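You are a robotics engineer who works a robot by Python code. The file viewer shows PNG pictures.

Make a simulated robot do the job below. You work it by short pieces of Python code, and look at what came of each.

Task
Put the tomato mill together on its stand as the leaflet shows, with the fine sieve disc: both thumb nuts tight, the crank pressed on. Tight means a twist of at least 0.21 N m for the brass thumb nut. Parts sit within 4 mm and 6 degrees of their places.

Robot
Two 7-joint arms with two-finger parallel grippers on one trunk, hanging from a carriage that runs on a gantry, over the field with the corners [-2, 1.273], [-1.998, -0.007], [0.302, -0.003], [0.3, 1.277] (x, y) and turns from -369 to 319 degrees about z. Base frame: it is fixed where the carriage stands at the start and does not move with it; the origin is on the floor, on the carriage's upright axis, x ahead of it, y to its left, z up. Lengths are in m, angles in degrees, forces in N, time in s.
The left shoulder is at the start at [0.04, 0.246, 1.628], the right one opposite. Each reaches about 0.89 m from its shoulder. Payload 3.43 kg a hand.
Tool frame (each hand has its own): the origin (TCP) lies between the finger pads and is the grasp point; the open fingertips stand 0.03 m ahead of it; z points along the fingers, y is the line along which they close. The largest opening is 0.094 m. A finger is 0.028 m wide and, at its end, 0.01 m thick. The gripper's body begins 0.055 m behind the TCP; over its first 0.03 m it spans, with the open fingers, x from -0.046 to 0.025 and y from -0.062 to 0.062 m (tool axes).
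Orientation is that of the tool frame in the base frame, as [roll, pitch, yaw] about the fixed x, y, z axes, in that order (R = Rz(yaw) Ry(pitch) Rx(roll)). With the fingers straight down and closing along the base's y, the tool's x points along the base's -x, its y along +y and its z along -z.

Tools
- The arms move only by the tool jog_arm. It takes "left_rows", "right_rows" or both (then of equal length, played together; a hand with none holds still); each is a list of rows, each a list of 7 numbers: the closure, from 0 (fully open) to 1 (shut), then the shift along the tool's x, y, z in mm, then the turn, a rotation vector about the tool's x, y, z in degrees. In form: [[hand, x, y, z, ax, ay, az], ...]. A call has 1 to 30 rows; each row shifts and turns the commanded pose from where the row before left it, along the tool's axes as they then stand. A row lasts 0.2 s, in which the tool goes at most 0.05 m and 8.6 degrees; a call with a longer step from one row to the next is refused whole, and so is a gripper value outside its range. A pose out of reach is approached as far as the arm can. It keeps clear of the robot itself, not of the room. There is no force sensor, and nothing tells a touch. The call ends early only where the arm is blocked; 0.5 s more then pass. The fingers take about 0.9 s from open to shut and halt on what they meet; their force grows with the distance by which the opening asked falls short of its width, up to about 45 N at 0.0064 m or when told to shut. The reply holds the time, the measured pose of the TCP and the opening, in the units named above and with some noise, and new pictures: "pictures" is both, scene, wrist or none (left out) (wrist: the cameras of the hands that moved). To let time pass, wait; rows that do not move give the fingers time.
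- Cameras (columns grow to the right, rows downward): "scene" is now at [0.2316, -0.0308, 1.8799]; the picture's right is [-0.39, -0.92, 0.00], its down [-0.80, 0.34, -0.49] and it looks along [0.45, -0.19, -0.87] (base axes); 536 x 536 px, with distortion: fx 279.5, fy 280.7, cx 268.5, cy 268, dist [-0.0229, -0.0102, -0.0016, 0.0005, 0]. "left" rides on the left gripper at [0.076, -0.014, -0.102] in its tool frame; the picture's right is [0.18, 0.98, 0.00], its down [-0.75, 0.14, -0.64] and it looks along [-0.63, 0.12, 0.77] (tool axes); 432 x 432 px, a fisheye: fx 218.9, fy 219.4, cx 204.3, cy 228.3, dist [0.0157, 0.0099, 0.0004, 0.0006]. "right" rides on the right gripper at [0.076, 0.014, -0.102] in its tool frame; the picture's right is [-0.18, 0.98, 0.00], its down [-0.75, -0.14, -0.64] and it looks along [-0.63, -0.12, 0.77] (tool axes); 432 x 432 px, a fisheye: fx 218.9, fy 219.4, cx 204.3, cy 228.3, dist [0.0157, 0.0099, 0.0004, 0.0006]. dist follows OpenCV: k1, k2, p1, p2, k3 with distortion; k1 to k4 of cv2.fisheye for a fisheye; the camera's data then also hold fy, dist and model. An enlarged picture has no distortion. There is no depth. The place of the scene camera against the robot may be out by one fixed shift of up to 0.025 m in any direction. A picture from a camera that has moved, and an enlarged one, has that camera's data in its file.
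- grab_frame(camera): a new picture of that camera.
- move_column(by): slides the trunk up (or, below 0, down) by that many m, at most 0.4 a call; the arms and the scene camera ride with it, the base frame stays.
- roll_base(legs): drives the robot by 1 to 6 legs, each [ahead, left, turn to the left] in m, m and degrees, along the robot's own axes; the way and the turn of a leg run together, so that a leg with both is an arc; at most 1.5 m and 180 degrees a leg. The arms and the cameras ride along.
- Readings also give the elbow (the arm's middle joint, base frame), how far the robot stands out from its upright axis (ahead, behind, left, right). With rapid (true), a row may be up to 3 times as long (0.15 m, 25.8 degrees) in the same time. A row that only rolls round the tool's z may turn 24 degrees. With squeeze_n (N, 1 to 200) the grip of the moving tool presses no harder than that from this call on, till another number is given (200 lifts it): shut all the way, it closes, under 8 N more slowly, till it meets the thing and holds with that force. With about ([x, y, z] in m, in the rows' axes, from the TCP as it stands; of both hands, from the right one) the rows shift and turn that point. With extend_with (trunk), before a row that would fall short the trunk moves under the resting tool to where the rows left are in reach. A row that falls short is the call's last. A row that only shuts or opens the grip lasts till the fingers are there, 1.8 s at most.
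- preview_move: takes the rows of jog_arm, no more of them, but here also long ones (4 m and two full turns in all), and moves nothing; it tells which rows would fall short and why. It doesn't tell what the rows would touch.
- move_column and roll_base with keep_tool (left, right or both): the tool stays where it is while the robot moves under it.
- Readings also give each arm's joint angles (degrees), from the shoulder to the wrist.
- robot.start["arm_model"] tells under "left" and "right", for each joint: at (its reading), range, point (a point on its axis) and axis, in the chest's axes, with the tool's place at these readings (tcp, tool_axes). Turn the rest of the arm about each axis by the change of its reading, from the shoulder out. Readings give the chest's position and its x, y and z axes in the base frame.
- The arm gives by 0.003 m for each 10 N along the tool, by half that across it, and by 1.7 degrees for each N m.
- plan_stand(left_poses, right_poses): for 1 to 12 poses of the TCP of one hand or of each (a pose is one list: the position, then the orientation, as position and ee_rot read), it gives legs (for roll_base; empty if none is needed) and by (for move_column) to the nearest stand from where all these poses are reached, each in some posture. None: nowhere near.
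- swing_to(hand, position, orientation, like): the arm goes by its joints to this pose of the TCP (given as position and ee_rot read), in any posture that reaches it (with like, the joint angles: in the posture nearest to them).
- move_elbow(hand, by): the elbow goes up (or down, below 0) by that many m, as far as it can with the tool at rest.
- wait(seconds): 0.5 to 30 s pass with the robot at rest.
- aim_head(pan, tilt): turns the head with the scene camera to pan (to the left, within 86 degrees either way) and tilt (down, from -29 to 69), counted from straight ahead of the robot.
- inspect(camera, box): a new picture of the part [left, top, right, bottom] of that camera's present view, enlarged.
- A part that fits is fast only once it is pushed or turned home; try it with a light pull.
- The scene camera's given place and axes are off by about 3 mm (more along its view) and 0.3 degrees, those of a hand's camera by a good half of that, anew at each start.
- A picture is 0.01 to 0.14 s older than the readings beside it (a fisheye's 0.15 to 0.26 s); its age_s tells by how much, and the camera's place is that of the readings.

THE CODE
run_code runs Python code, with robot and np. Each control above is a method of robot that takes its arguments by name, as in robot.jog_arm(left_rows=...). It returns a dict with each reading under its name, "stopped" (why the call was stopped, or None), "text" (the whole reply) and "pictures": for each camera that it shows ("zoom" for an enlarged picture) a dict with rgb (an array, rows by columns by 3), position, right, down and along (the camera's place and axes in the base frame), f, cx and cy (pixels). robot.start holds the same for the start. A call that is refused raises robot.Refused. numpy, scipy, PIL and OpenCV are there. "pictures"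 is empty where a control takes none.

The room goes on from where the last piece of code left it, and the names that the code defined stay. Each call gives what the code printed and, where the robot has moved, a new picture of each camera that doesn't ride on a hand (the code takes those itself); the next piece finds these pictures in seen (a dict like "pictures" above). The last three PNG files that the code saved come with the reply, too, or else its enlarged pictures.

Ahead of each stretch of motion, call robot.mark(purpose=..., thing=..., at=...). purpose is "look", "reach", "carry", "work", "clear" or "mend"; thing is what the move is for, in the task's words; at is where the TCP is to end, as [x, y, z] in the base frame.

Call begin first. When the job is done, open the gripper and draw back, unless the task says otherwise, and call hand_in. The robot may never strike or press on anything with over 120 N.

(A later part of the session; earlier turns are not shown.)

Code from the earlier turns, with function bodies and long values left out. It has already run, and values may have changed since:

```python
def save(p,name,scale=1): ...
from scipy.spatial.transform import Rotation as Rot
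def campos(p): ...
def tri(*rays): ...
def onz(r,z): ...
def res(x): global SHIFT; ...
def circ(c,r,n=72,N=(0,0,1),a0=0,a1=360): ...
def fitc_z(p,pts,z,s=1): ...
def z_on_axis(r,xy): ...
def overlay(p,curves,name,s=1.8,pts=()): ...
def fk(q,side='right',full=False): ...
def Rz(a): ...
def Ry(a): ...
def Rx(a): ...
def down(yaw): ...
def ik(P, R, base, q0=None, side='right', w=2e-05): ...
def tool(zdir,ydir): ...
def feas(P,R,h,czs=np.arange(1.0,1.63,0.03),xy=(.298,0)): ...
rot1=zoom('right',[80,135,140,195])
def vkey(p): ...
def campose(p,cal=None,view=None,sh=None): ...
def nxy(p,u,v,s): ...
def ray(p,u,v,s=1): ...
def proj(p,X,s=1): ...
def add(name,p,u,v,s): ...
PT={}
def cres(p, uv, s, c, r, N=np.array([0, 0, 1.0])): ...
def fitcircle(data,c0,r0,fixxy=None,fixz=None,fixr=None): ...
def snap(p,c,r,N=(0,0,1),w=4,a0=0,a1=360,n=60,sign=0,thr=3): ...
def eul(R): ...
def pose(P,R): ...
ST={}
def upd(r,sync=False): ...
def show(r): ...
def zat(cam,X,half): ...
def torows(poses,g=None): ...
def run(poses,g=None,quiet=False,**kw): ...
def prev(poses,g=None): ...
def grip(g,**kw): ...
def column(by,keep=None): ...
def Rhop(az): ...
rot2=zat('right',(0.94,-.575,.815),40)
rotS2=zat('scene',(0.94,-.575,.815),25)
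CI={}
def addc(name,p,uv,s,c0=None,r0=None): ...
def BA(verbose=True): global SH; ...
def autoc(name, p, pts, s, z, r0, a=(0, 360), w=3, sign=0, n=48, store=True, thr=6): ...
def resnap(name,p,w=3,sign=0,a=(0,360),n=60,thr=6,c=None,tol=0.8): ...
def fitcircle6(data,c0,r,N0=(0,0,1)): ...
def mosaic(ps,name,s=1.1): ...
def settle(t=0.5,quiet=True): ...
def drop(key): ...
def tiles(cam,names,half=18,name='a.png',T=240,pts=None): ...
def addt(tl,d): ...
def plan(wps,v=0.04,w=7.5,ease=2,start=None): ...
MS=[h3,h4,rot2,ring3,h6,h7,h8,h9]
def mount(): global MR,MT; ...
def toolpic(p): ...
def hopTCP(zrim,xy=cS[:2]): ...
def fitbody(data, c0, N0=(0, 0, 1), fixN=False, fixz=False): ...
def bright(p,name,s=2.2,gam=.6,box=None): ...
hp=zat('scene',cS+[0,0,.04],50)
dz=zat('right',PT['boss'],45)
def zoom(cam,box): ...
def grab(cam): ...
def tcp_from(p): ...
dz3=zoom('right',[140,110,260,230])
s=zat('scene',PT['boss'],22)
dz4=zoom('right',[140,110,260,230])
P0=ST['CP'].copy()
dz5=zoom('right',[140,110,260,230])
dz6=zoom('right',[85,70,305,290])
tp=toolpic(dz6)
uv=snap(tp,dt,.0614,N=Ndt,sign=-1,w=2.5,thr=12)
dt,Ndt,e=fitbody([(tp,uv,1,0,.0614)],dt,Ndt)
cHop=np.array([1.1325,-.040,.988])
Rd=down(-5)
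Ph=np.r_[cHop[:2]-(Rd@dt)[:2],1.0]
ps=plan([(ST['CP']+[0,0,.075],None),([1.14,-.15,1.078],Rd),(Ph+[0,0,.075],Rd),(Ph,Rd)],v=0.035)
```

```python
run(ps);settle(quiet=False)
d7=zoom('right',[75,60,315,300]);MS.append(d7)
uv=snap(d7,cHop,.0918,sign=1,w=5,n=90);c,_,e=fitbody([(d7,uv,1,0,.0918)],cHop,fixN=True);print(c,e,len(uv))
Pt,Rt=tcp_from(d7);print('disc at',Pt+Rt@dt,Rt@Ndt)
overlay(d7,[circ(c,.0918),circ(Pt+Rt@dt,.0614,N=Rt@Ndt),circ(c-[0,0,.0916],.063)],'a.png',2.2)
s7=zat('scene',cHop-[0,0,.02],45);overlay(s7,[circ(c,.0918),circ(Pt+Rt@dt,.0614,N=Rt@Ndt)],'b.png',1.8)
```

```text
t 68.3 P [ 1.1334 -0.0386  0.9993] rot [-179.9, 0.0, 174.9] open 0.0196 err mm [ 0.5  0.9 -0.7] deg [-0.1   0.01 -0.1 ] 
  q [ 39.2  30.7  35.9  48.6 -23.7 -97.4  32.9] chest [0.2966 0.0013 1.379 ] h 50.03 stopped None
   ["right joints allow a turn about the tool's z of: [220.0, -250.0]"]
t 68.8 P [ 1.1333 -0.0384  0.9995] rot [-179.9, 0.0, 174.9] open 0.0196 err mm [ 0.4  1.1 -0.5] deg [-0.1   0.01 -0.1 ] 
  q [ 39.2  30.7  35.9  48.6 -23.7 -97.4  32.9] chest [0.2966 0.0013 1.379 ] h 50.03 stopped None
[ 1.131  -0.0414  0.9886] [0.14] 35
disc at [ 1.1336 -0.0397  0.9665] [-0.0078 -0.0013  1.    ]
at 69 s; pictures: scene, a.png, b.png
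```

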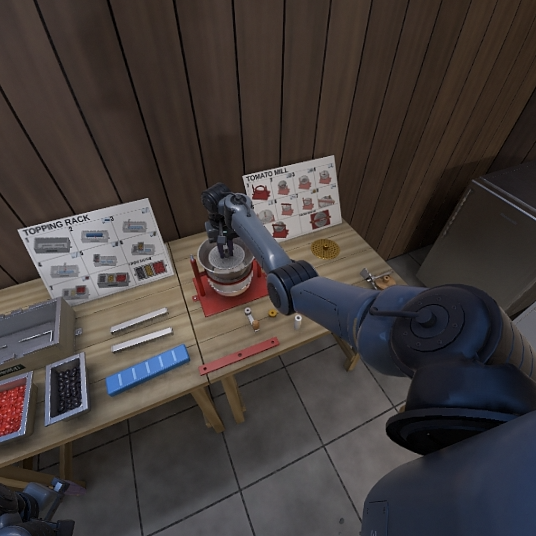

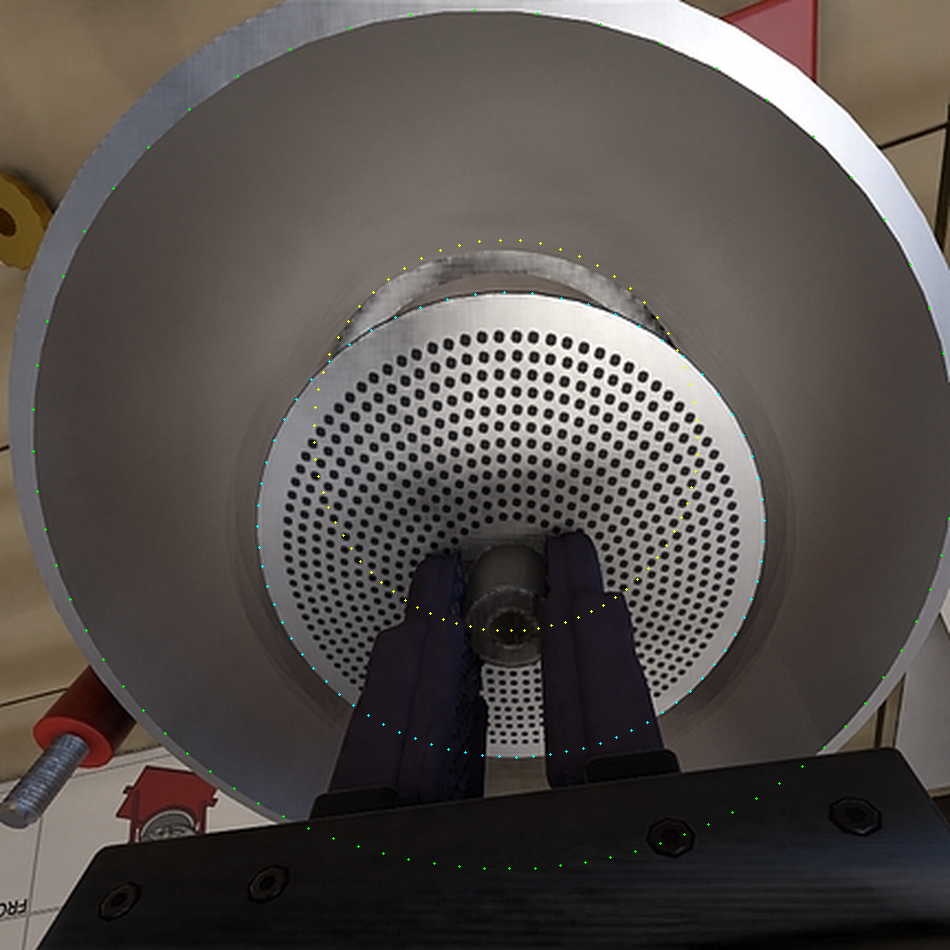

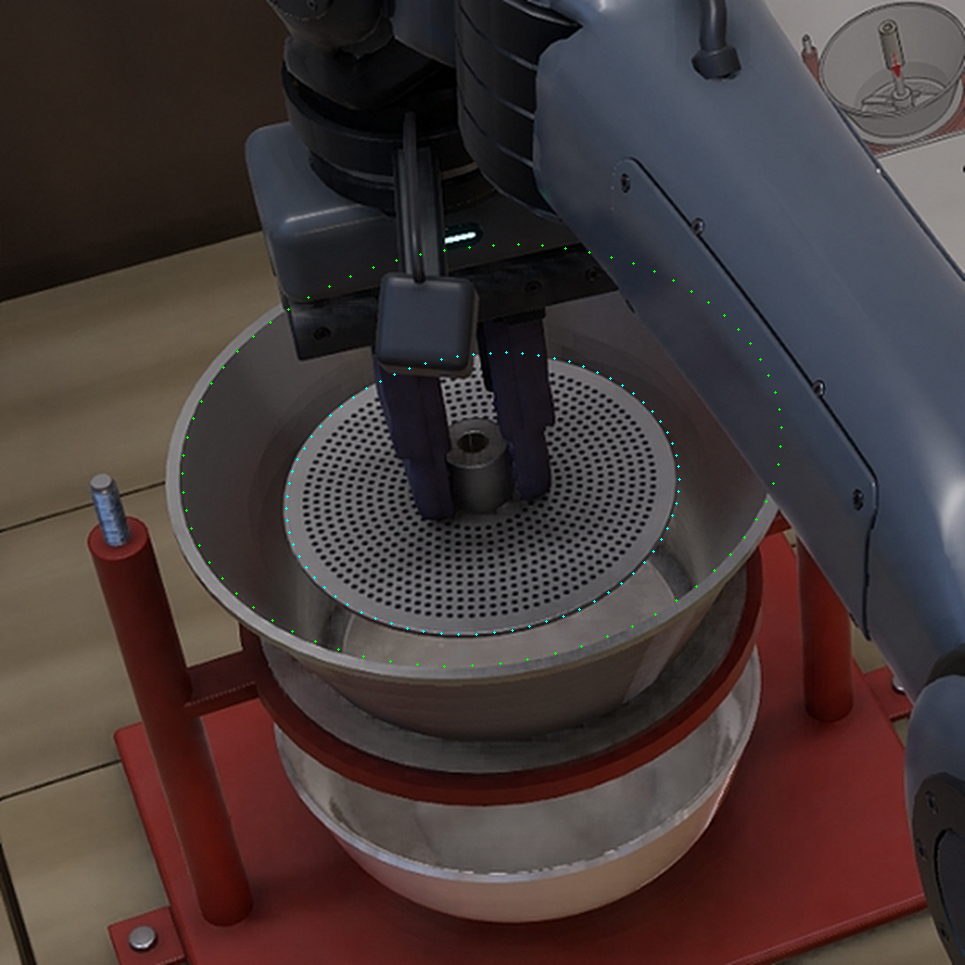

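```python
P0=ST['CP'].copy();Pd=P0+[-.0023,-.0014,0];Pd[2]=.9335
run(plan([(Pd+[0,0,.05],None),(Pd,None)],v=0.012,ease=2));settle(quiet=False)
d8=zoom('right',[75,60,315,300]);MS.append(d8);bright(d8,'a.png')
tp=toolpic(d8);uv=snap(tp,dt,.0614,N=Ndt,sign=-1,w=2.5,thr=8);print(fitbody([(tp,uv,1,0,.0614)],dt,Ndt))
```

```text
t 70.6 P [ 1.1304 -0.0397  0.9338] rot [-179.9, 0.0, 174.9] open 0.0196 err mm [-0.2  1.2  0.3] deg [-0.1   0.01 -0.1 ] 
  q [ 38.4  32.5  31.8  37.5 -22.8 -85.8  33.7] chest [0.2965 0.0014 1.3788] h 50.03 stopped None
   ["right joints allow a turn about the tool's z of: [200.0, -230.0]"]
t 71.1 P [ 1.1304 -0.0398  0.934 ] rot [-179.9, 0.0, 174.9] open 0.0196 err mm [-0.2  1.1  0.5] deg [-0.1   0.01 -0.1 ] 
  q [ 38.4  32.5  31.9  37.6 -22.8 -85.9  33.8] chest [0.2965 0.0013 1.3788] h 50.03 stopped None
(array([ 0.0002, -0.0005,  0.033 ]), array([-0.0015, -0.0009, -1.    ]), [0.13])
at 71 s; pictures: scene, a.png
```

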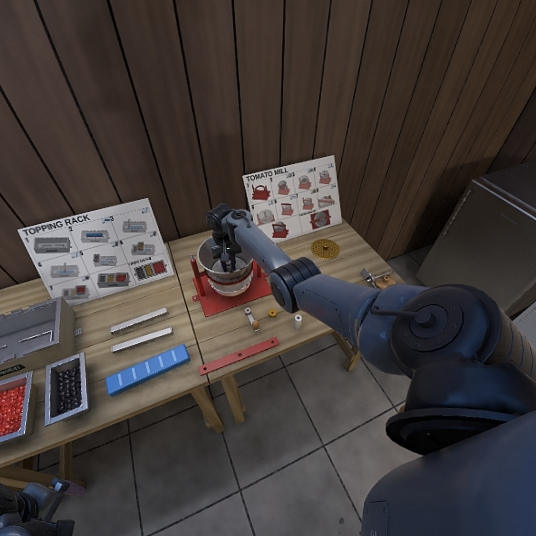

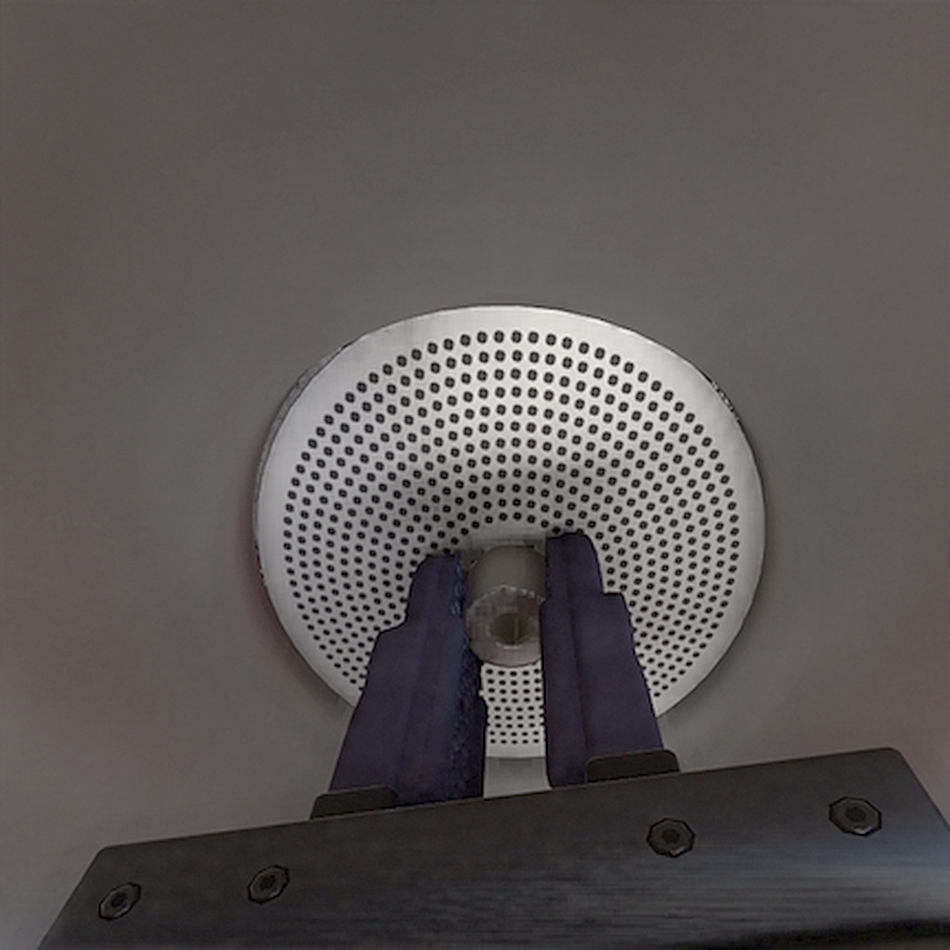

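```python
tq=toolpic(dz)
for u,v in [(348,416),(455,735),(290,632),(345,650),(425,945),(235,900),(300,945)]:
    o,d=ray(tq,u,v,2.2);print((u,v),(o+d*(-.021-o[1])/d[1])*1e3)
run(plan([(ST['CP']+[0,0,-.0015],None)],v=0.004,ease=0))
robot.mark(purpose='clear',thing='fine sieve disc',at=[1.13,-0.04,1.03])
grip(0.62)
run(plan([(ST['CP']+[0,0,.07],None)],v=0.03,ease=1));settle(quiet=False)
d9=zoom('right',[75,60,315,300]);MS.append(d9)
d10=zat('right',(1.131,-.041,.91),55);bright(d10,'a.png',gam=.8)
s9=zat('scene',cHop-[0,0,.04],45);bright(s9,'b.png',1.8,.8)
```

```text
(348, 416) [ 15.144  -21.      24.3829]
(455, 735) [-11.2069 -21.      24.5148]
(290, 632) [ 14.8559 -21.      -0.8121]
(345, 650) [  8.0854 -21.       7.3158]
(425, 945) [-11.8759 -21.       2.0644]
(235, 900) [ 13.0455 -21.     -22.1314]
(300, 945) [  5.2542 -21.     -16.8731]
t 71.6 P [ 1.1325 -0.0395  0.9313] rot [-179.9, -0.1, 174.9] open 0.0196 err mm [ 1.9  1.4 -0.7] deg [-0.09  0.11 -0.1 ] 
  q [ 38.9  32.7  31.3  36.5 -22.4 -85.3  33.5] chest [0.2967 0.0013 1.3788] h 50.03 stopped None
   ["right joints allow a turn about the tool's z of: [200.0, -230.0]"]
t 72.3 P [ 1.1325 -0.0395  0.9312] rot [-179.9, -0.1, 174.9] open 0.0358 err mm [ 1.9  1.4 -0.8] deg [-0.09  0.11 -0.1 ] 
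  q [ 38.9  32.7  31.3  36.5 -22.4 -85.3  33.5] chest [0.2966 0.0013 1.3788] h 50.03 stopped None
   ["right joints allow a turn about the tool's z of: [200.0, -230.0]"]
t 73.5 P [ 1.1326 -0.0402  1.0018] rot [180.0, 0.2, 174.9] open 0.0358 err mm [ 2.   0.7 -0.2] deg [-0.02 -0.2  -0.1 ] 
  q [ 38.7  30.3  37.   49.9 -26.1 -98.2  34.8] chest [0.2967 0.0014 1.3788] h 50.03 stopped None
   ["right joints allow a turn about the tool's z of: [220.0, -250.0]"]
t 74.0 P [ 1.1325 -0.0402  1.0014] rot [180.0, 0.1, 174.9] open 0.0358 err mm [ 1.9  0.7 -0.6] deg [-0.01 -0.1  -0.1 ] 
  q [ 38.8  30.4  36.9  49.8 -26.1 -98.1  34.8] chest [0.2966 0.0013 1.3788] h 50.03 stopped None
at 74 s; pictures: scene, a.png, b.png
```

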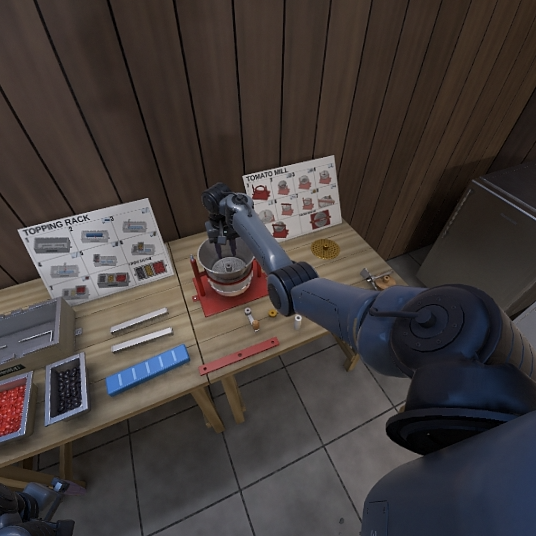

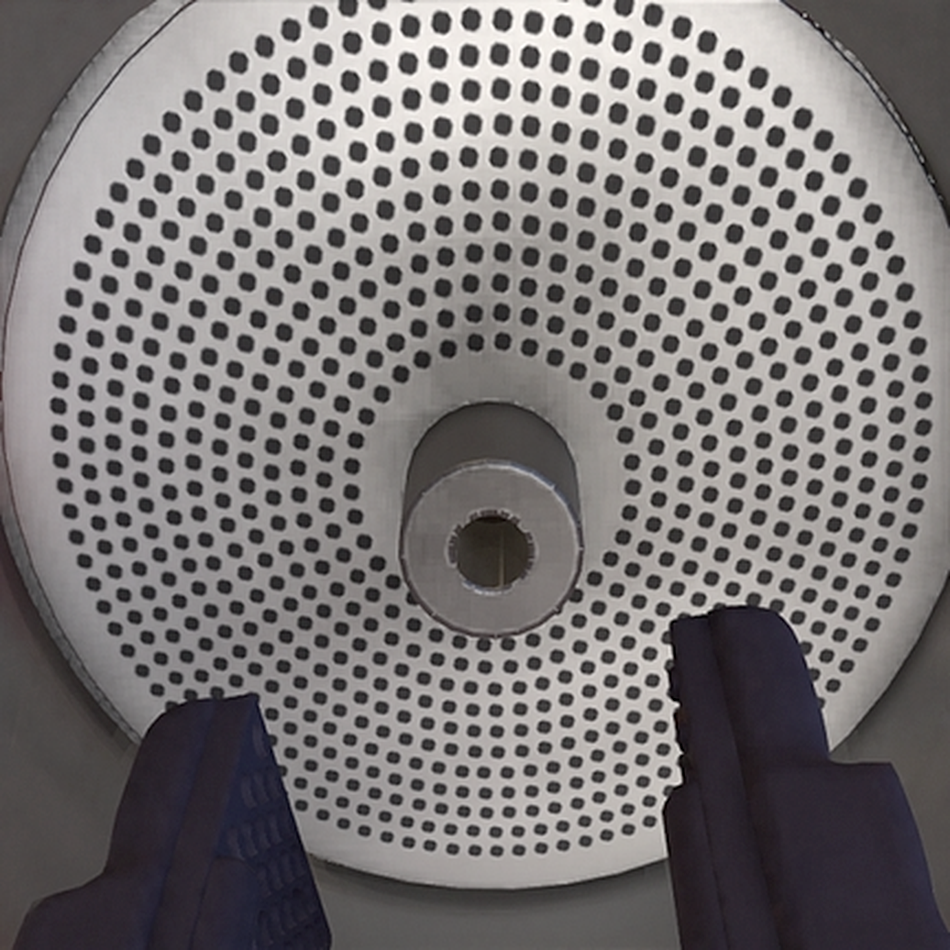

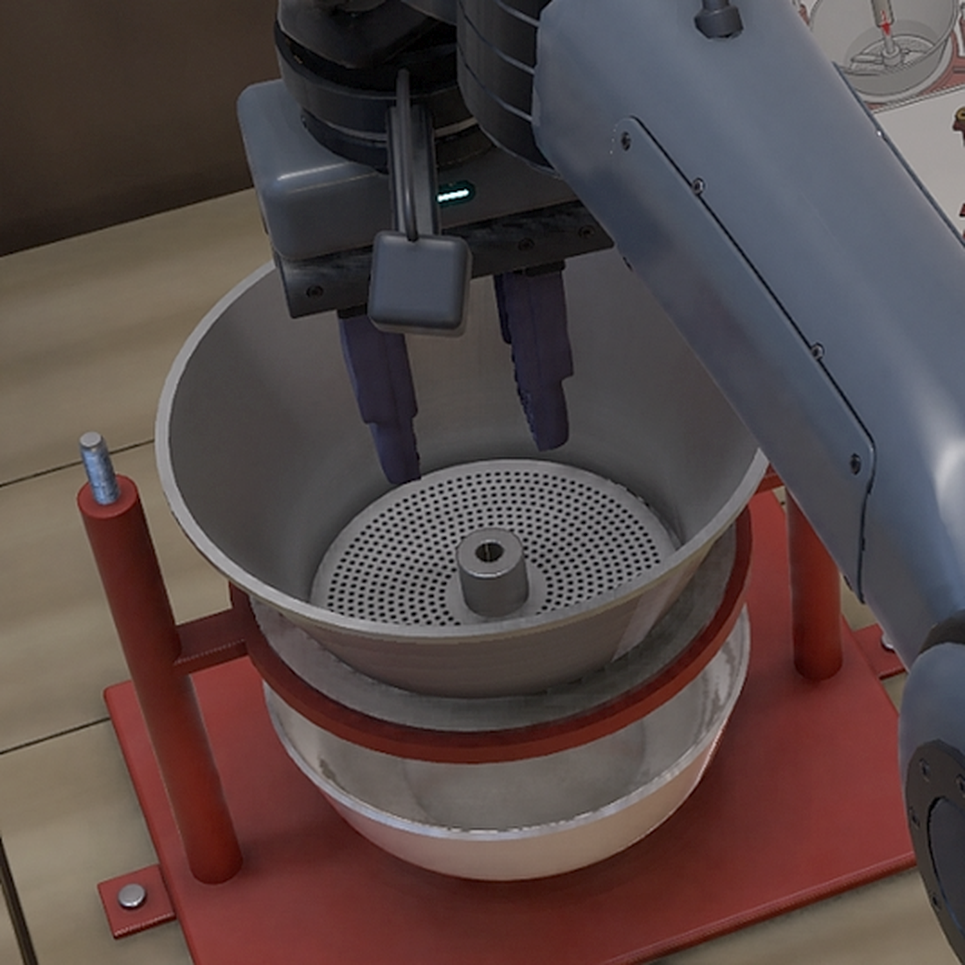

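```python
add('boss2',d10,491,552,2.2);add('boss2',s9,489,551,1.8);add('studL',s9,92,440,1.8);add('boltL',s9,132,894,1.8);add('studL',s7,103,482,1.8);add('boltL',s7,142,937,1.8)
add('studR',d7,14,812,2.2)
CI['rim2']=np.array([1.131,-.041,.9886,.0918])
for p in (d7,d9,s9,hp): resnap('rim2',p,sign=1,w=4,n=90)
autoc('disc2',d10,[(5,380),(35,205),(110,70),(60,660),(480,888),(800,20),(940,200)],2.2,.8995,None,sign=-1,w=2.5)
BA(['boss2','rim2','disc2','studL','studR','ringO','pin','rtop','rstep','socket']);mount()
sax=PT['rtop']-PT['pin'];Lr=np.linalg.norm(sax);sax/=Lr;print(sax,Lr)
def rotor_grasp(a,b,along,d):
    n=np.array([0,0,1.])-sax*sax[2];n/=np.linalg.norm(n);w=np.cross(sax,n)   # w about -x
    n=n*np.cos(np.radians(b))+w*np.sin(np.radians(b))
    z=-n*np.cos(np.radians(a))-sax*np.sin(np.radians(a));x=-sax-z*(z@-sax);x/=np.linalg.norm(x);R=np.c_[x,np.cross(z,x),z]
    G=PT['rtop']-sax*along;return G-z*d,R
for a,b in ((22,0),(22,6),(26,8)):
  P,R=rotor_grasp(a,b,.021,.018);print(a,b,P,R[:,2],feas(P,R,50,np.arange(1.0,1.3,.02),xy=(.296,.001)))
```

```text
rim2 [ 1.131  -0.0414  0.9886] 51 0.15
rim2 [ 1.1311 -0.0409  0.9876] 48 0.14
rim2 [ 1.1299 -0.0402  0.9892] 42 0.16
rim2 [ 1.1281 -0.0462  0.9893] 23 0.23
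disc2 [ 1.1315 -0.0396  0.8995] 0.06089 13 rms px 0.14
pin [ 0.9385 -0.5162  0.8166] sd [0.8 0.8 1.6] res [0.9 0.5 1.1 1.3 0.7 0.4 1.3]
socket [ 0.9118 -0.5809  0.8322] sd [0.8 1.  1.6] res [0.6 0.4 0.8 0.9 0.2 0.5]
studL [1.1308 0.0712 1.0171] sd [0.8 0.6 1.3] res [0.5 0.5 0.4 0.6 0.2 0.1 0.1]
studR [ 1.1325 -0.152   1.0166] sd [0.7 0.5 1.3] res [0.  0.2 0.3 0.5 1.  0.3 1.4]
rtop [ 0.9301 -0.6303  0.8253] sd [0.9 1.4 1.9] res [0.7 0.5 0.6 0.3 0.3]
rstep [ 0.9308 -0.6145  0.8252] sd [1.  1.5 2.2] res [0.5 1.6 1.1]
boss2 [ 1.1315 -0.0393  0.9195] sd [1.1 0.6 2.2] res [0.  0.1]
ringO [ 1.1319 -0.04    0.9225  0.0843] sd [0.9 0.5 1.5 0.3] rms 1.44
rim2 [ 1.1316 -0.0411  0.9881  0.0921] sd [0.7 0.6 1.3 0.4] rms 0.18
disc2 [ 1.1316 -0.0396  0.8996  0.061 ] sd [ 6.6  2.2 18.   5.4] rms 0.06
right [ 1.38 -0.07 -1.46] [-0.044  0.248  0.065] sd [0.5 0.7 1. ] [0.06 0.06 0.06]
left [0.36 1.53 0.5 ] [-0.093 -0.056 -0.118] sd [0.9 1.1 1.1] [0.1  0.08 0.07]
scene [-1.8   2.68  0.93] [-0.203 -0.216 -0.085] sd [1.7 2.2 2.2] [0.08 0.07 0.06]
SH [-0.0105  0.0073 -0.0108] cost 60.7 137 486 view corr rms mm [0.17 0.21 0.08]
mount [  75.3447   14.5868 -102.3715] [0.8385 1.0446 0.6591] [0.0524 0.0621 0.0846] 15
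[-0.0732 -0.9945  0.0753] 0.11467959537194101
22 0 [ 0.9312 -0.6148  0.8408] [ 0.0223  0.3029 -0.9527] (1.04, 1.16)
22 6 [ 0.9295 -0.6147  0.8407] [ 0.119   0.2962 -0.9477] (1.04, 1.22)
26 8 [ 0.9289 -0.6159  0.8403] [ 0.1519  0.36   -0.9205] (1.04, 1.18)
at 74 s; pictures: none, as the robot has not moved
```

```python
hb=fitcircle([(rot1,[(162,400),(190,318),(290,266),(400,284),(500,350),(575,440),(600,510),(195,530)],2.2),(rot2,[(210,280),(250,208),(360,186),(480,225),(590,320),(635,400),(250,410)],2.2),(rotS2,[(690,340),(790,385),(838,490),(790,590),(650,655),(520,650),(448,490)],1.8)],(.912,-.581,.808),.04);print(hb)
Pg,Rg=rotor_grasp(23,6,.0185,.021)
Ph=Pg+[0,0,.045+.19]
ps=plan([(ST['CP']+[0,0,.075],None),([1.06,-.25,1.075],Rot.from_rotvec(.4*Rot.from_matrix(Rg@ST['CR'].T).as_rotvec()).as_matrix()@ST['CR']),(Ph,Rg)],v=0.045,w=8);prev(ps)
print(Pg,Ph,ik(Ph,Rg,(.296,.001,50,1.379),ST['q']),ik(Pg,Rg,(.296,.001,50,1.189),ST['q']))
print([np.round(p,3) for p,_ in ps][:8])
```

```text
(array([ 0.9118, -0.5818,  0.8107]), np.float64(0.03946209437849887), 3.830047998334226)
17 rows: right hand would fall short: row 5, 6, 7, 8, 9, 16, 17 (row 5: the arm would meet the robot's body; short by 0.024 m and 4.0 degrees; another posture of the arm reaches the last pose; with extend_with the robot looks for a place from which the rows are in reach)
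[ 0.9289 -0.6184  0.8437] [ 0.9289 -0.6184  1.0787] (array([ -17.7318,   62.3517,  126.9959,   32.6366,    2.4054, -106.6911,   35.0927]), np.float64(5.714702279106175e-05)) (array([-21.5567,  63.0013, 131.1685,  22.7415,   1.3123, -98.3909,  34.976 ]), np.float64(0.0001237833866324436))
[array([ 1.13 , -0.042,  1.016]), array([ 1.127, -0.052,  1.043]), array([ 1.116, -0.086,  1.068]), array([ 1.102, -0.126,  1.075]), array([ 1.088, -0.167,  1.076]), array([ 1.074, -0.208,  1.076]), array([ 1.059, -0.249,  1.076]), array([ 1.045, -0.29 ,  1.076])]
at 74 s; pictures: scene
```

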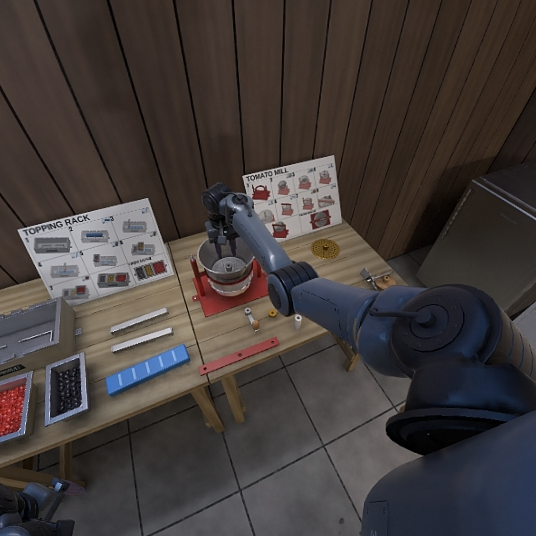

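```python
for a,b in ((23,6),(20,6),(23,12),(18,3)):
    P,R=rotor_grasp(a,b,.0185,.021)
    print(a,b,robot.plan_stand(right_poses=[pose(P,R),pose(P-R[:,2]*.03,R)])['text'].replace('\n',' '))
def slerp(A,B,t): return Rot.from_rotvec(t*Rot.from_matrix(B@A.T).as_rotvec()).as_matrix()@A
Pg,Rg=rotor_grasp(23,6,.0185,.021)
for zh_ in (1.05,1.02,1.0,0.98):
    Ph=np.r_[Pg[:2],zh_]
    ps=plan([(ST['CP']+[0,0,.06],None),([1.07,-.2,1.06],Ry(-12)@down(-25)),([1.02,-.42,1.0],Ry(-12)@down(-60)),(Ph,Rg)],v=0.045,w=8);print(zh_,end=' ');prev(ps)
    print(ik(Ph,Rg,(.296,.001,50,1.379),ST['q']))
```

```text
23 6 legs: None by: None
20 6 legs: [[0.0, 0.0, -15.0]] by: -0.3
23 12 legs: [[0.0, 0.0, -15.0]] by: -0.3
18 3 legs: [[0.0, 0.0, -15.0]] by: -0.3
1.05 17 rows: every row is in reach
(array([ -19.3778,   62.3827,  128.929 ,   27.342 ,    1.8976, -101.8849,   34.8503]), np.float64(8.170780770264788e-05))
1.02 17 rows: every row is in reach
(array([-25.5078,  64.3583, 134.9501,  16.4845,   0.5153, -94.2867,  35.3611]), np.float64(0.00029226250512203697))
1.0 17 rows: right hand would fall short: row 17 (row 17: the arm is stretched; short by 0.005 m and 1.0 degrees; the last pose is in reach with the trunk moved by -0.05 m; with extend_with the robot looks for a place from which the rows are in reach)
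(array([-28.6413,  64.9707, 137.9185,  10.8374,   0.0188, -89.4103,  35.3585]), np.float64(0.003457876925484638))
0.98 17 rows: right hand would fall short: row 17 (row 17: the arm is stretched; short by 0.012 m and 2.0 degrees; the last pose is in reach with the trunk moved by -0.05 m; with extend_with the robot looks for a place from which the rows are in reach)
(array([-27.0454,  63.7489, 136.5661,  10.4943,   0.002 , -86.888 ,  34.9388]), np.float64(0.007761075270474119))
at 74 s; pictures: scene
```

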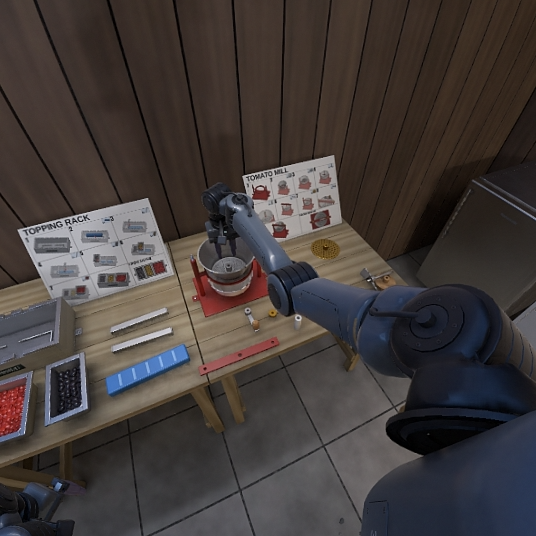

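```python
Pg,Rg=rotor_grasp(22,7,.0185,.021)
robot.mark(purpose='reach',thing='rotor',at=list(Pg))
Ph=np.r_[Pg[:2]+[-.002,-.004],1.05]
ps=plan([(ST['CP']+[0,0,.06],None),([1.07,-.2,1.06],Ry(-12)@down(-25)),([1.02,-.42,1.02],Ry(-12)@down(-60)),(Ph,Rg)],v=0.045,w=8);prev(ps)
print([np.round(p,3) for p,_ in ps][:7])
run(ps,np.linspace(.62,.76,len(ps)))
column(-0.172);settle(quiet=False)
rz=zoom('right',[120,40,280,200]);MS.append(rz)
overlay(rz,[PT['pin']+np.outer(np.linspace(0,Lr,30),sax),circ(PT['socket'],.011),circ(hb[0],hb[1])],'a.png',2.2,[PT['rtop'],PT['rstep'],PT['pin']])
g=grab('right');save(g,'b.png',2.2)
```

```text
17 rows: every row is in reach
[array([ 1.13 , -0.042,  1.016]), array([ 1.125, -0.055,  1.042]), array([ 1.111, -0.092,  1.059]), array([ 1.096, -0.132,  1.061]), array([ 1.082, -0.173,  1.059]), array([ 1.069, -0.215,  1.054]), array([ 1.058, -0.256,  1.049])]
t 78.1 P [ 0.9256 -0.6203  1.0507] rot [172.5, -17.2, 88.5] open 0.0221 err mm [-1.   1.8  0.7] deg [-0.32 -0.16 -0.09] 
  q [ -16.3   59.7  127.1   33.3   -0.7 -103.    36.3] chest [0.2966 0.0012 1.3786] h 50.03 stopped None
   ["right joints allow a turn about the tool's z of: [170.0, -240.0]"]
t 80.8 P [ 0.9252 -0.6196  0.8796] rot [172.5, -17.2, 88.5] open 0.0221 err mm [0. 0. 0.] deg [0. 0. 0.] 
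  q [ -16.8   59.7  128.6   32.7   -4.9 -102.7   39.8] chest [0.2958 0.0012 1.2101] h 50.03 stopped None
t 81.3 P [ 0.9248 -0.6196  0.8791] rot [172.5, -17.2, 88.5] open 0.0221 err mm [-0.4  0.  -0.5] deg [0. 0. 0.] 
  q [ -16.8   59.7  128.6   32.7   -4.9 -102.7   39.8] chest [0.2956 0.0012 1.2101] h 50.03 stopped None
at 81 s; pictures: scene, a.png, b.png
```

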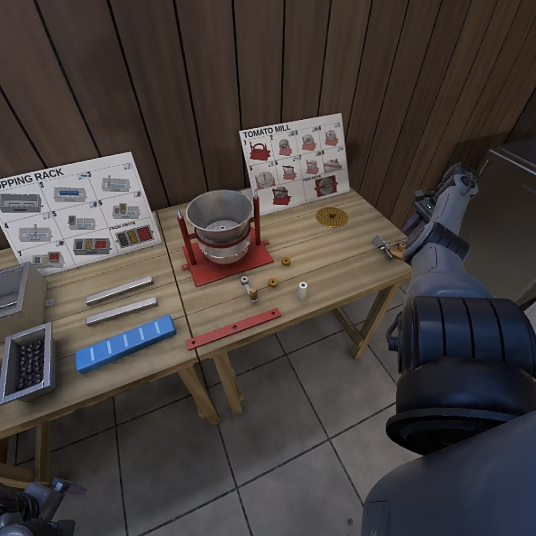

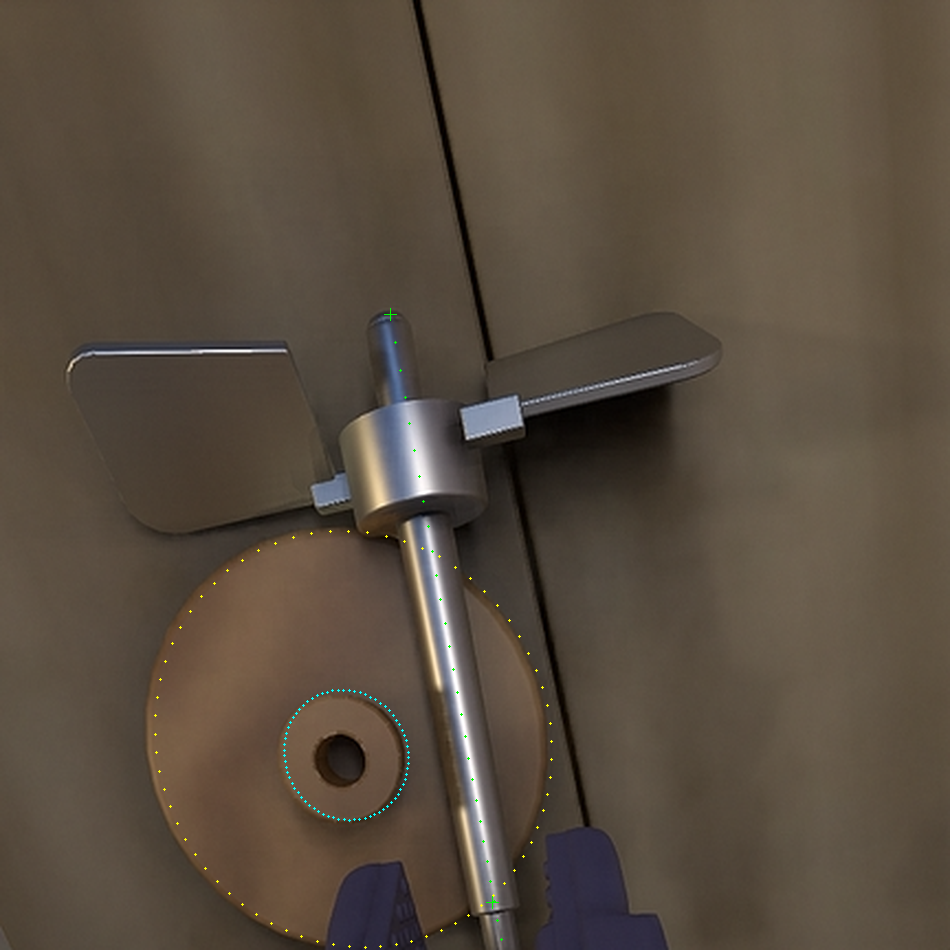

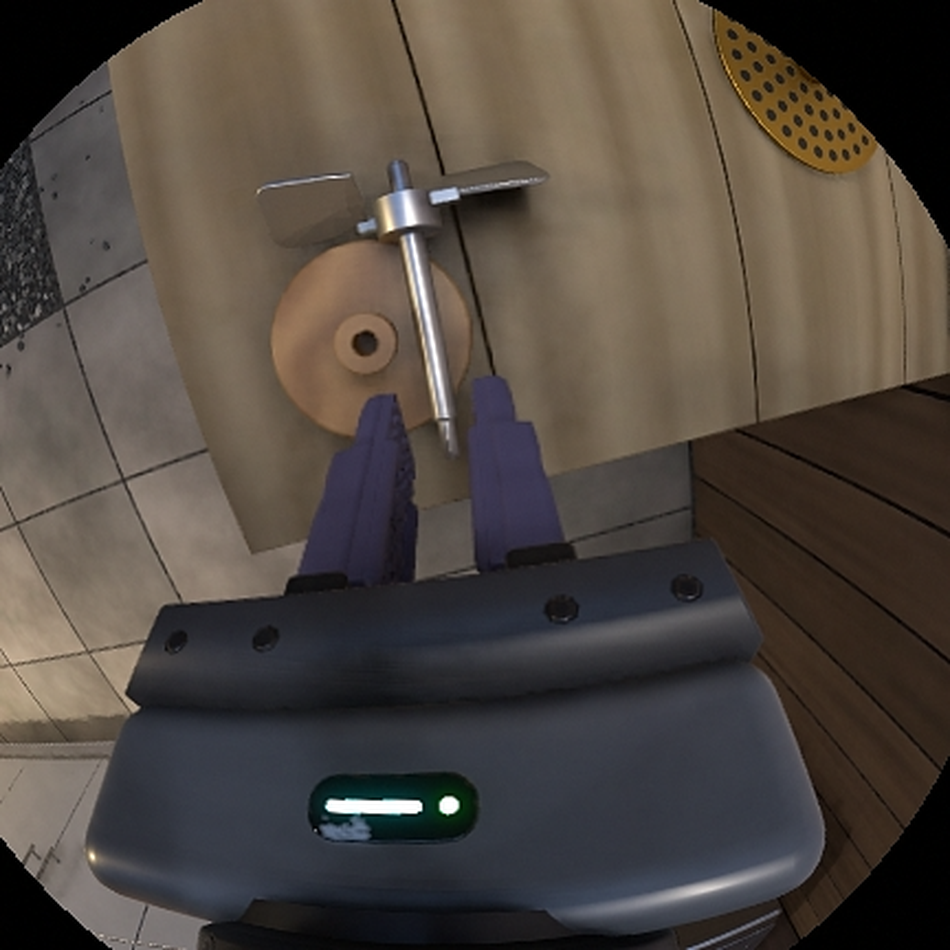

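```python
rz2=zoom('right',[170,150,230,215]);bright(rz2,'a.png',gam=.8)
sb=zat('scene',PT['boss2'],22);
add('socket',rz,339,759,2.2);add('pin',rz,388,318,2.2)
rs_=zat('scene',(.935,-.57,.82),28);overlay(rs_,[],'b.png',1.8,[PT['rtop'],PT['rstep'],PT['pin']])
overlay(sb,[circ(PT['boss2'],.0108)],'c.png',1.8)
```

```text
at 81 s; pictures: a.png, b.png, c.png
```

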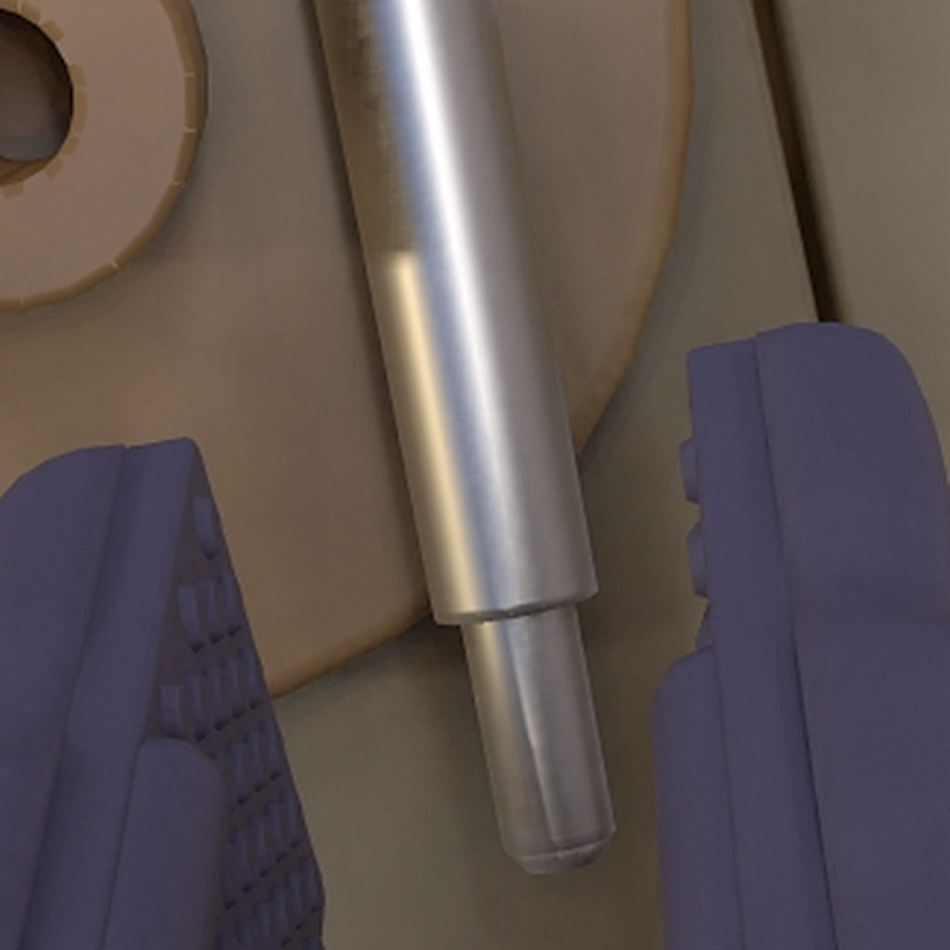

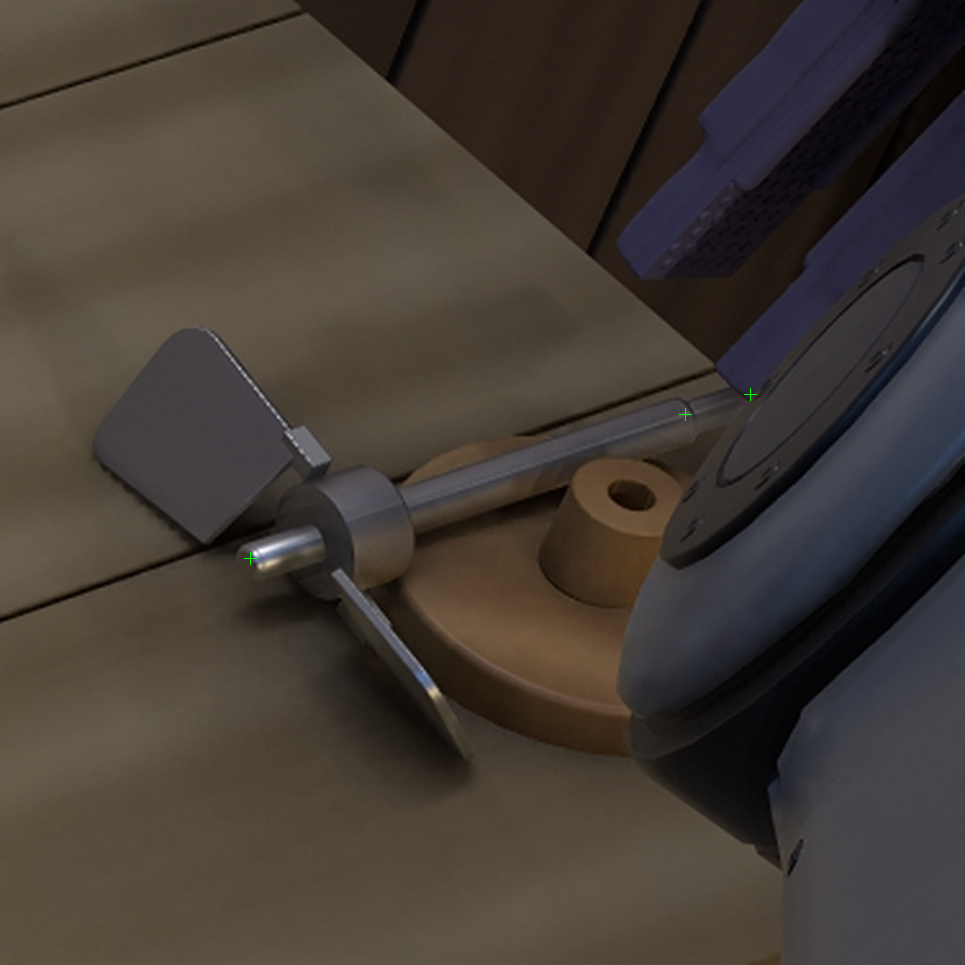

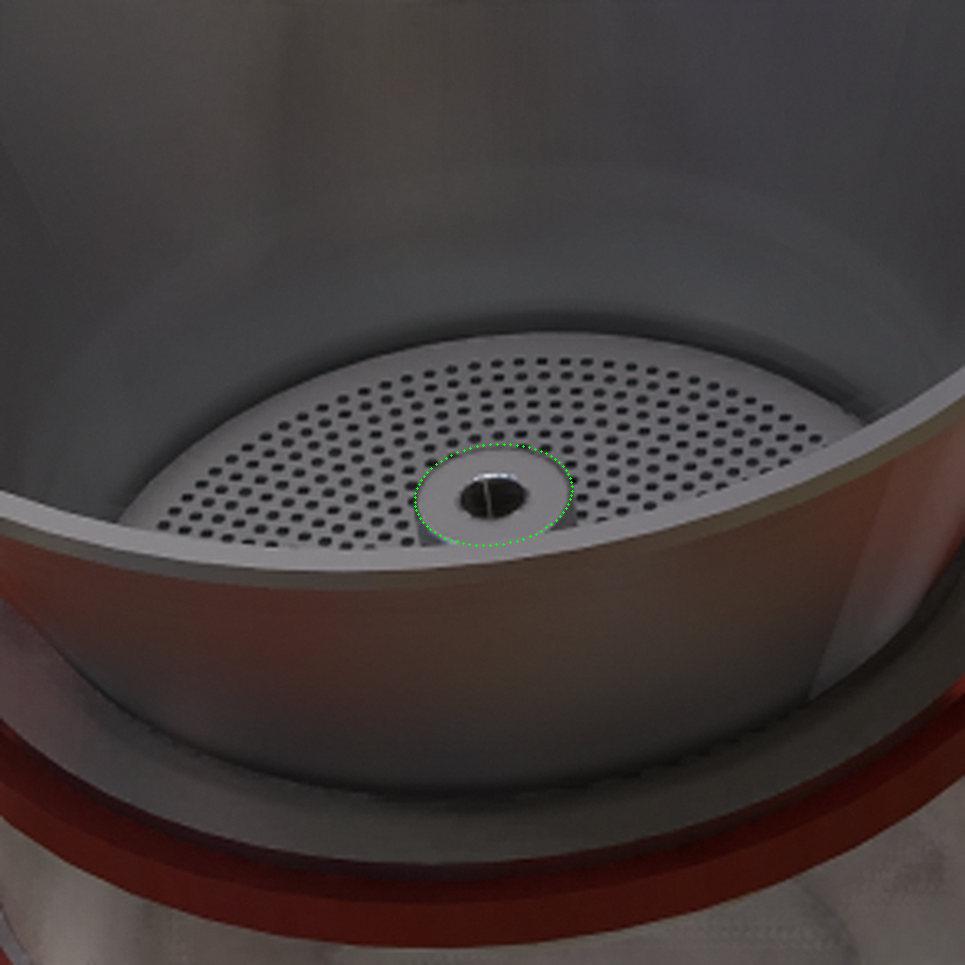

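```python
add('rstep',rz2,517,611,2.2);add('rtop',rz2,558,864,2.2);add('pin',rs_,248,560,1.8);add('rstep',rs_,680,420,1.8);add('socket',rs_,631,494,1.8);add('boss2',sb,494,497,1.8)
BA(['pin','rtop','rstep','socket','boss2'])
sax=PT['rtop']-PT['pin'];Lr=np.linalg.norm(sax);sax/=Lr;print(sax,Lr,np.linalg.norm(PT['rtop']-PT['rstep']))
Pt,Rt=tcp_from(rz);print(Pt,ST['P'],ST['CP'])
ST['CP']=(Pt+ST['P']+ST['CP'])/3
Pg,Rg=rotor_grasp(22,7,.0195,.0205)
for ysg in (-1,1):
  for xx in (-.014,.014):
    for yy in (.010,.020):
      X=Pg+Rg@[xx,ysg*yy,.029];print(xx,ysg*yy,X,'d socket',round(np.linalg.norm(X[:2]-PT['socket'][:2]),4))
ps=plan([(Pg-Rg[:,2]*.02,Rg),(Pg,Rg)],v=0.012,ease=1);prev(ps);print(Pg)
```

```text
pin [ 0.938  -0.5163  0.8169] sd [0.5 0.4 1.3] res [0.9 0.7 1.3 1.  0.5 0.4 1.3 0.7 0.2]
socket [ 0.9109 -0.5804  0.8334] sd [0.5 0.5 1.4] res [0.4 0.9 0.3 1.6 1.  0.7 0.4 0.8]
rtop [ 0.93   -0.6317  0.8242] sd [0.6 0.6 1.5] res [0.4 0.6 1.5 0.5 0.5 0.6]
rstep [ 0.9313 -0.6163  0.823 ] sd [0.6 0.5 1.5] res [0.7 1.7 1.4 0.1 0.9]
boss2 [ 1.1313 -0.0394  0.9194] sd [0.9 0.5 1.7] res [0.  0.2 0.1]
right [ 1.45 -0.38 -1.44] [-0.046  0.219  0.058] sd [0.5 0.7 1. ] [0.06 0.05 0.06]
left [0.68 1.49 0.38] [-0.076 -0.08  -0.117] sd [0.8 1.1 1.1] [0.1  0.08 0.07]
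scene [-2.21  2.6   0.61] [-0.19  -0.181 -0.083] sd [1.6 2.2 2.1] [0.08 0.07 0.06]
SH [-0.0111  0.0075 -0.0107] cost 67.5 145 486 view corr rms mm [0.17 0.23 0.11]
[-0.0691 -0.9956  0.0627] 0.11597311773998295 0.01556060087615212
[ 0.9253 -0.6189  0.8791] [ 0.9248 -0.6196  0.8791] [ 0.9252 -0.6196  0.8796]
-0.014 -0.01 [ 0.9223 -0.6224  0.8093] d socket 0.0435
-0.014 -0.02 [ 0.9124 -0.6218  0.8081] d socket 0.0414
0.014 -0.01 [ 0.9229 -0.5958  0.8181] d socket 0.0195
0.014 -0.02 [ 0.913  -0.5952  0.8169] d socket 0.015
-0.014 0.01 [ 0.9421 -0.6236  0.8118] d socket 0.0533
-0.014 0.02 [ 0.952  -0.6242  0.813 ] d socket 0.0601
0.014 0.01 [ 0.9427 -0.597   0.8205] d socket 0.0359
0.014 0.02 [ 0.9526 -0.5976  0.8217] d socket 0.0452
5 rows: every row is in reach
[ 0.9286 -0.6186  0.8422]
at 81 s; pictures: scene
```

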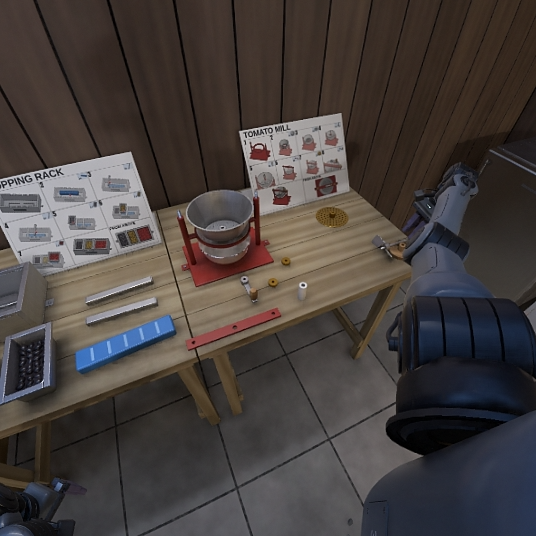

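```python
run(ps,.77)
grip(1.0);settle(quiet=False)
rz3=zoom('right',[120,40,280,230]);bright(rz3,'a.png',gam=.8)
rs3=zat('scene',(.935,-.58,.82),28);bright(rs3,'b.png',1.8,.8)
```

```text
t 82.6 P [ 0.9289 -0.6197  0.846 ] rot [173.0, -18.2, 88.4] open 0.0223 err mm [ 0.3 -1.1  3.8] deg [-0.03  0.34 -0.27] 
  q [-28.   64.8 137.8  13.6  -0.5 -91.9  35.7] chest [0.2957 0.0008 1.2103] h 50.02 stopped None
   ["right joints allow a turn about the tool's z of: [140.0, -210.0]"]
t 83.4 P [ 0.9289 -0.62    0.8452] rot [173.1, -18.1, 88.3] open 0.0088 err mm [ 0.3 -1.4  3. ] deg [-0.12  0.44 -0.34] 
  q [-28.5  65.1 138.1  12.8  -0.3 -91.4  35.6] chest [0.2956 0.0007 1.2101] h 50.03 stopped None
   ["right joints allow a turn about the tool's z of: [140.0, -210.0]"]
t 83.9 P [ 0.9291 -0.62    0.8452] rot [173.1, -18.1, 88.3] open 0.0087 err mm [ 0.5 -1.4  3. ] deg [-0.12  0.44 -0.34] 
  q [-28.6  65.1 138.2  12.7  -0.3 -91.3  35.6] chest [0.2957 0.0007 1.2101] h 50.03 stopped None
at 84 s; pictures: scene, a.png, b.png
```

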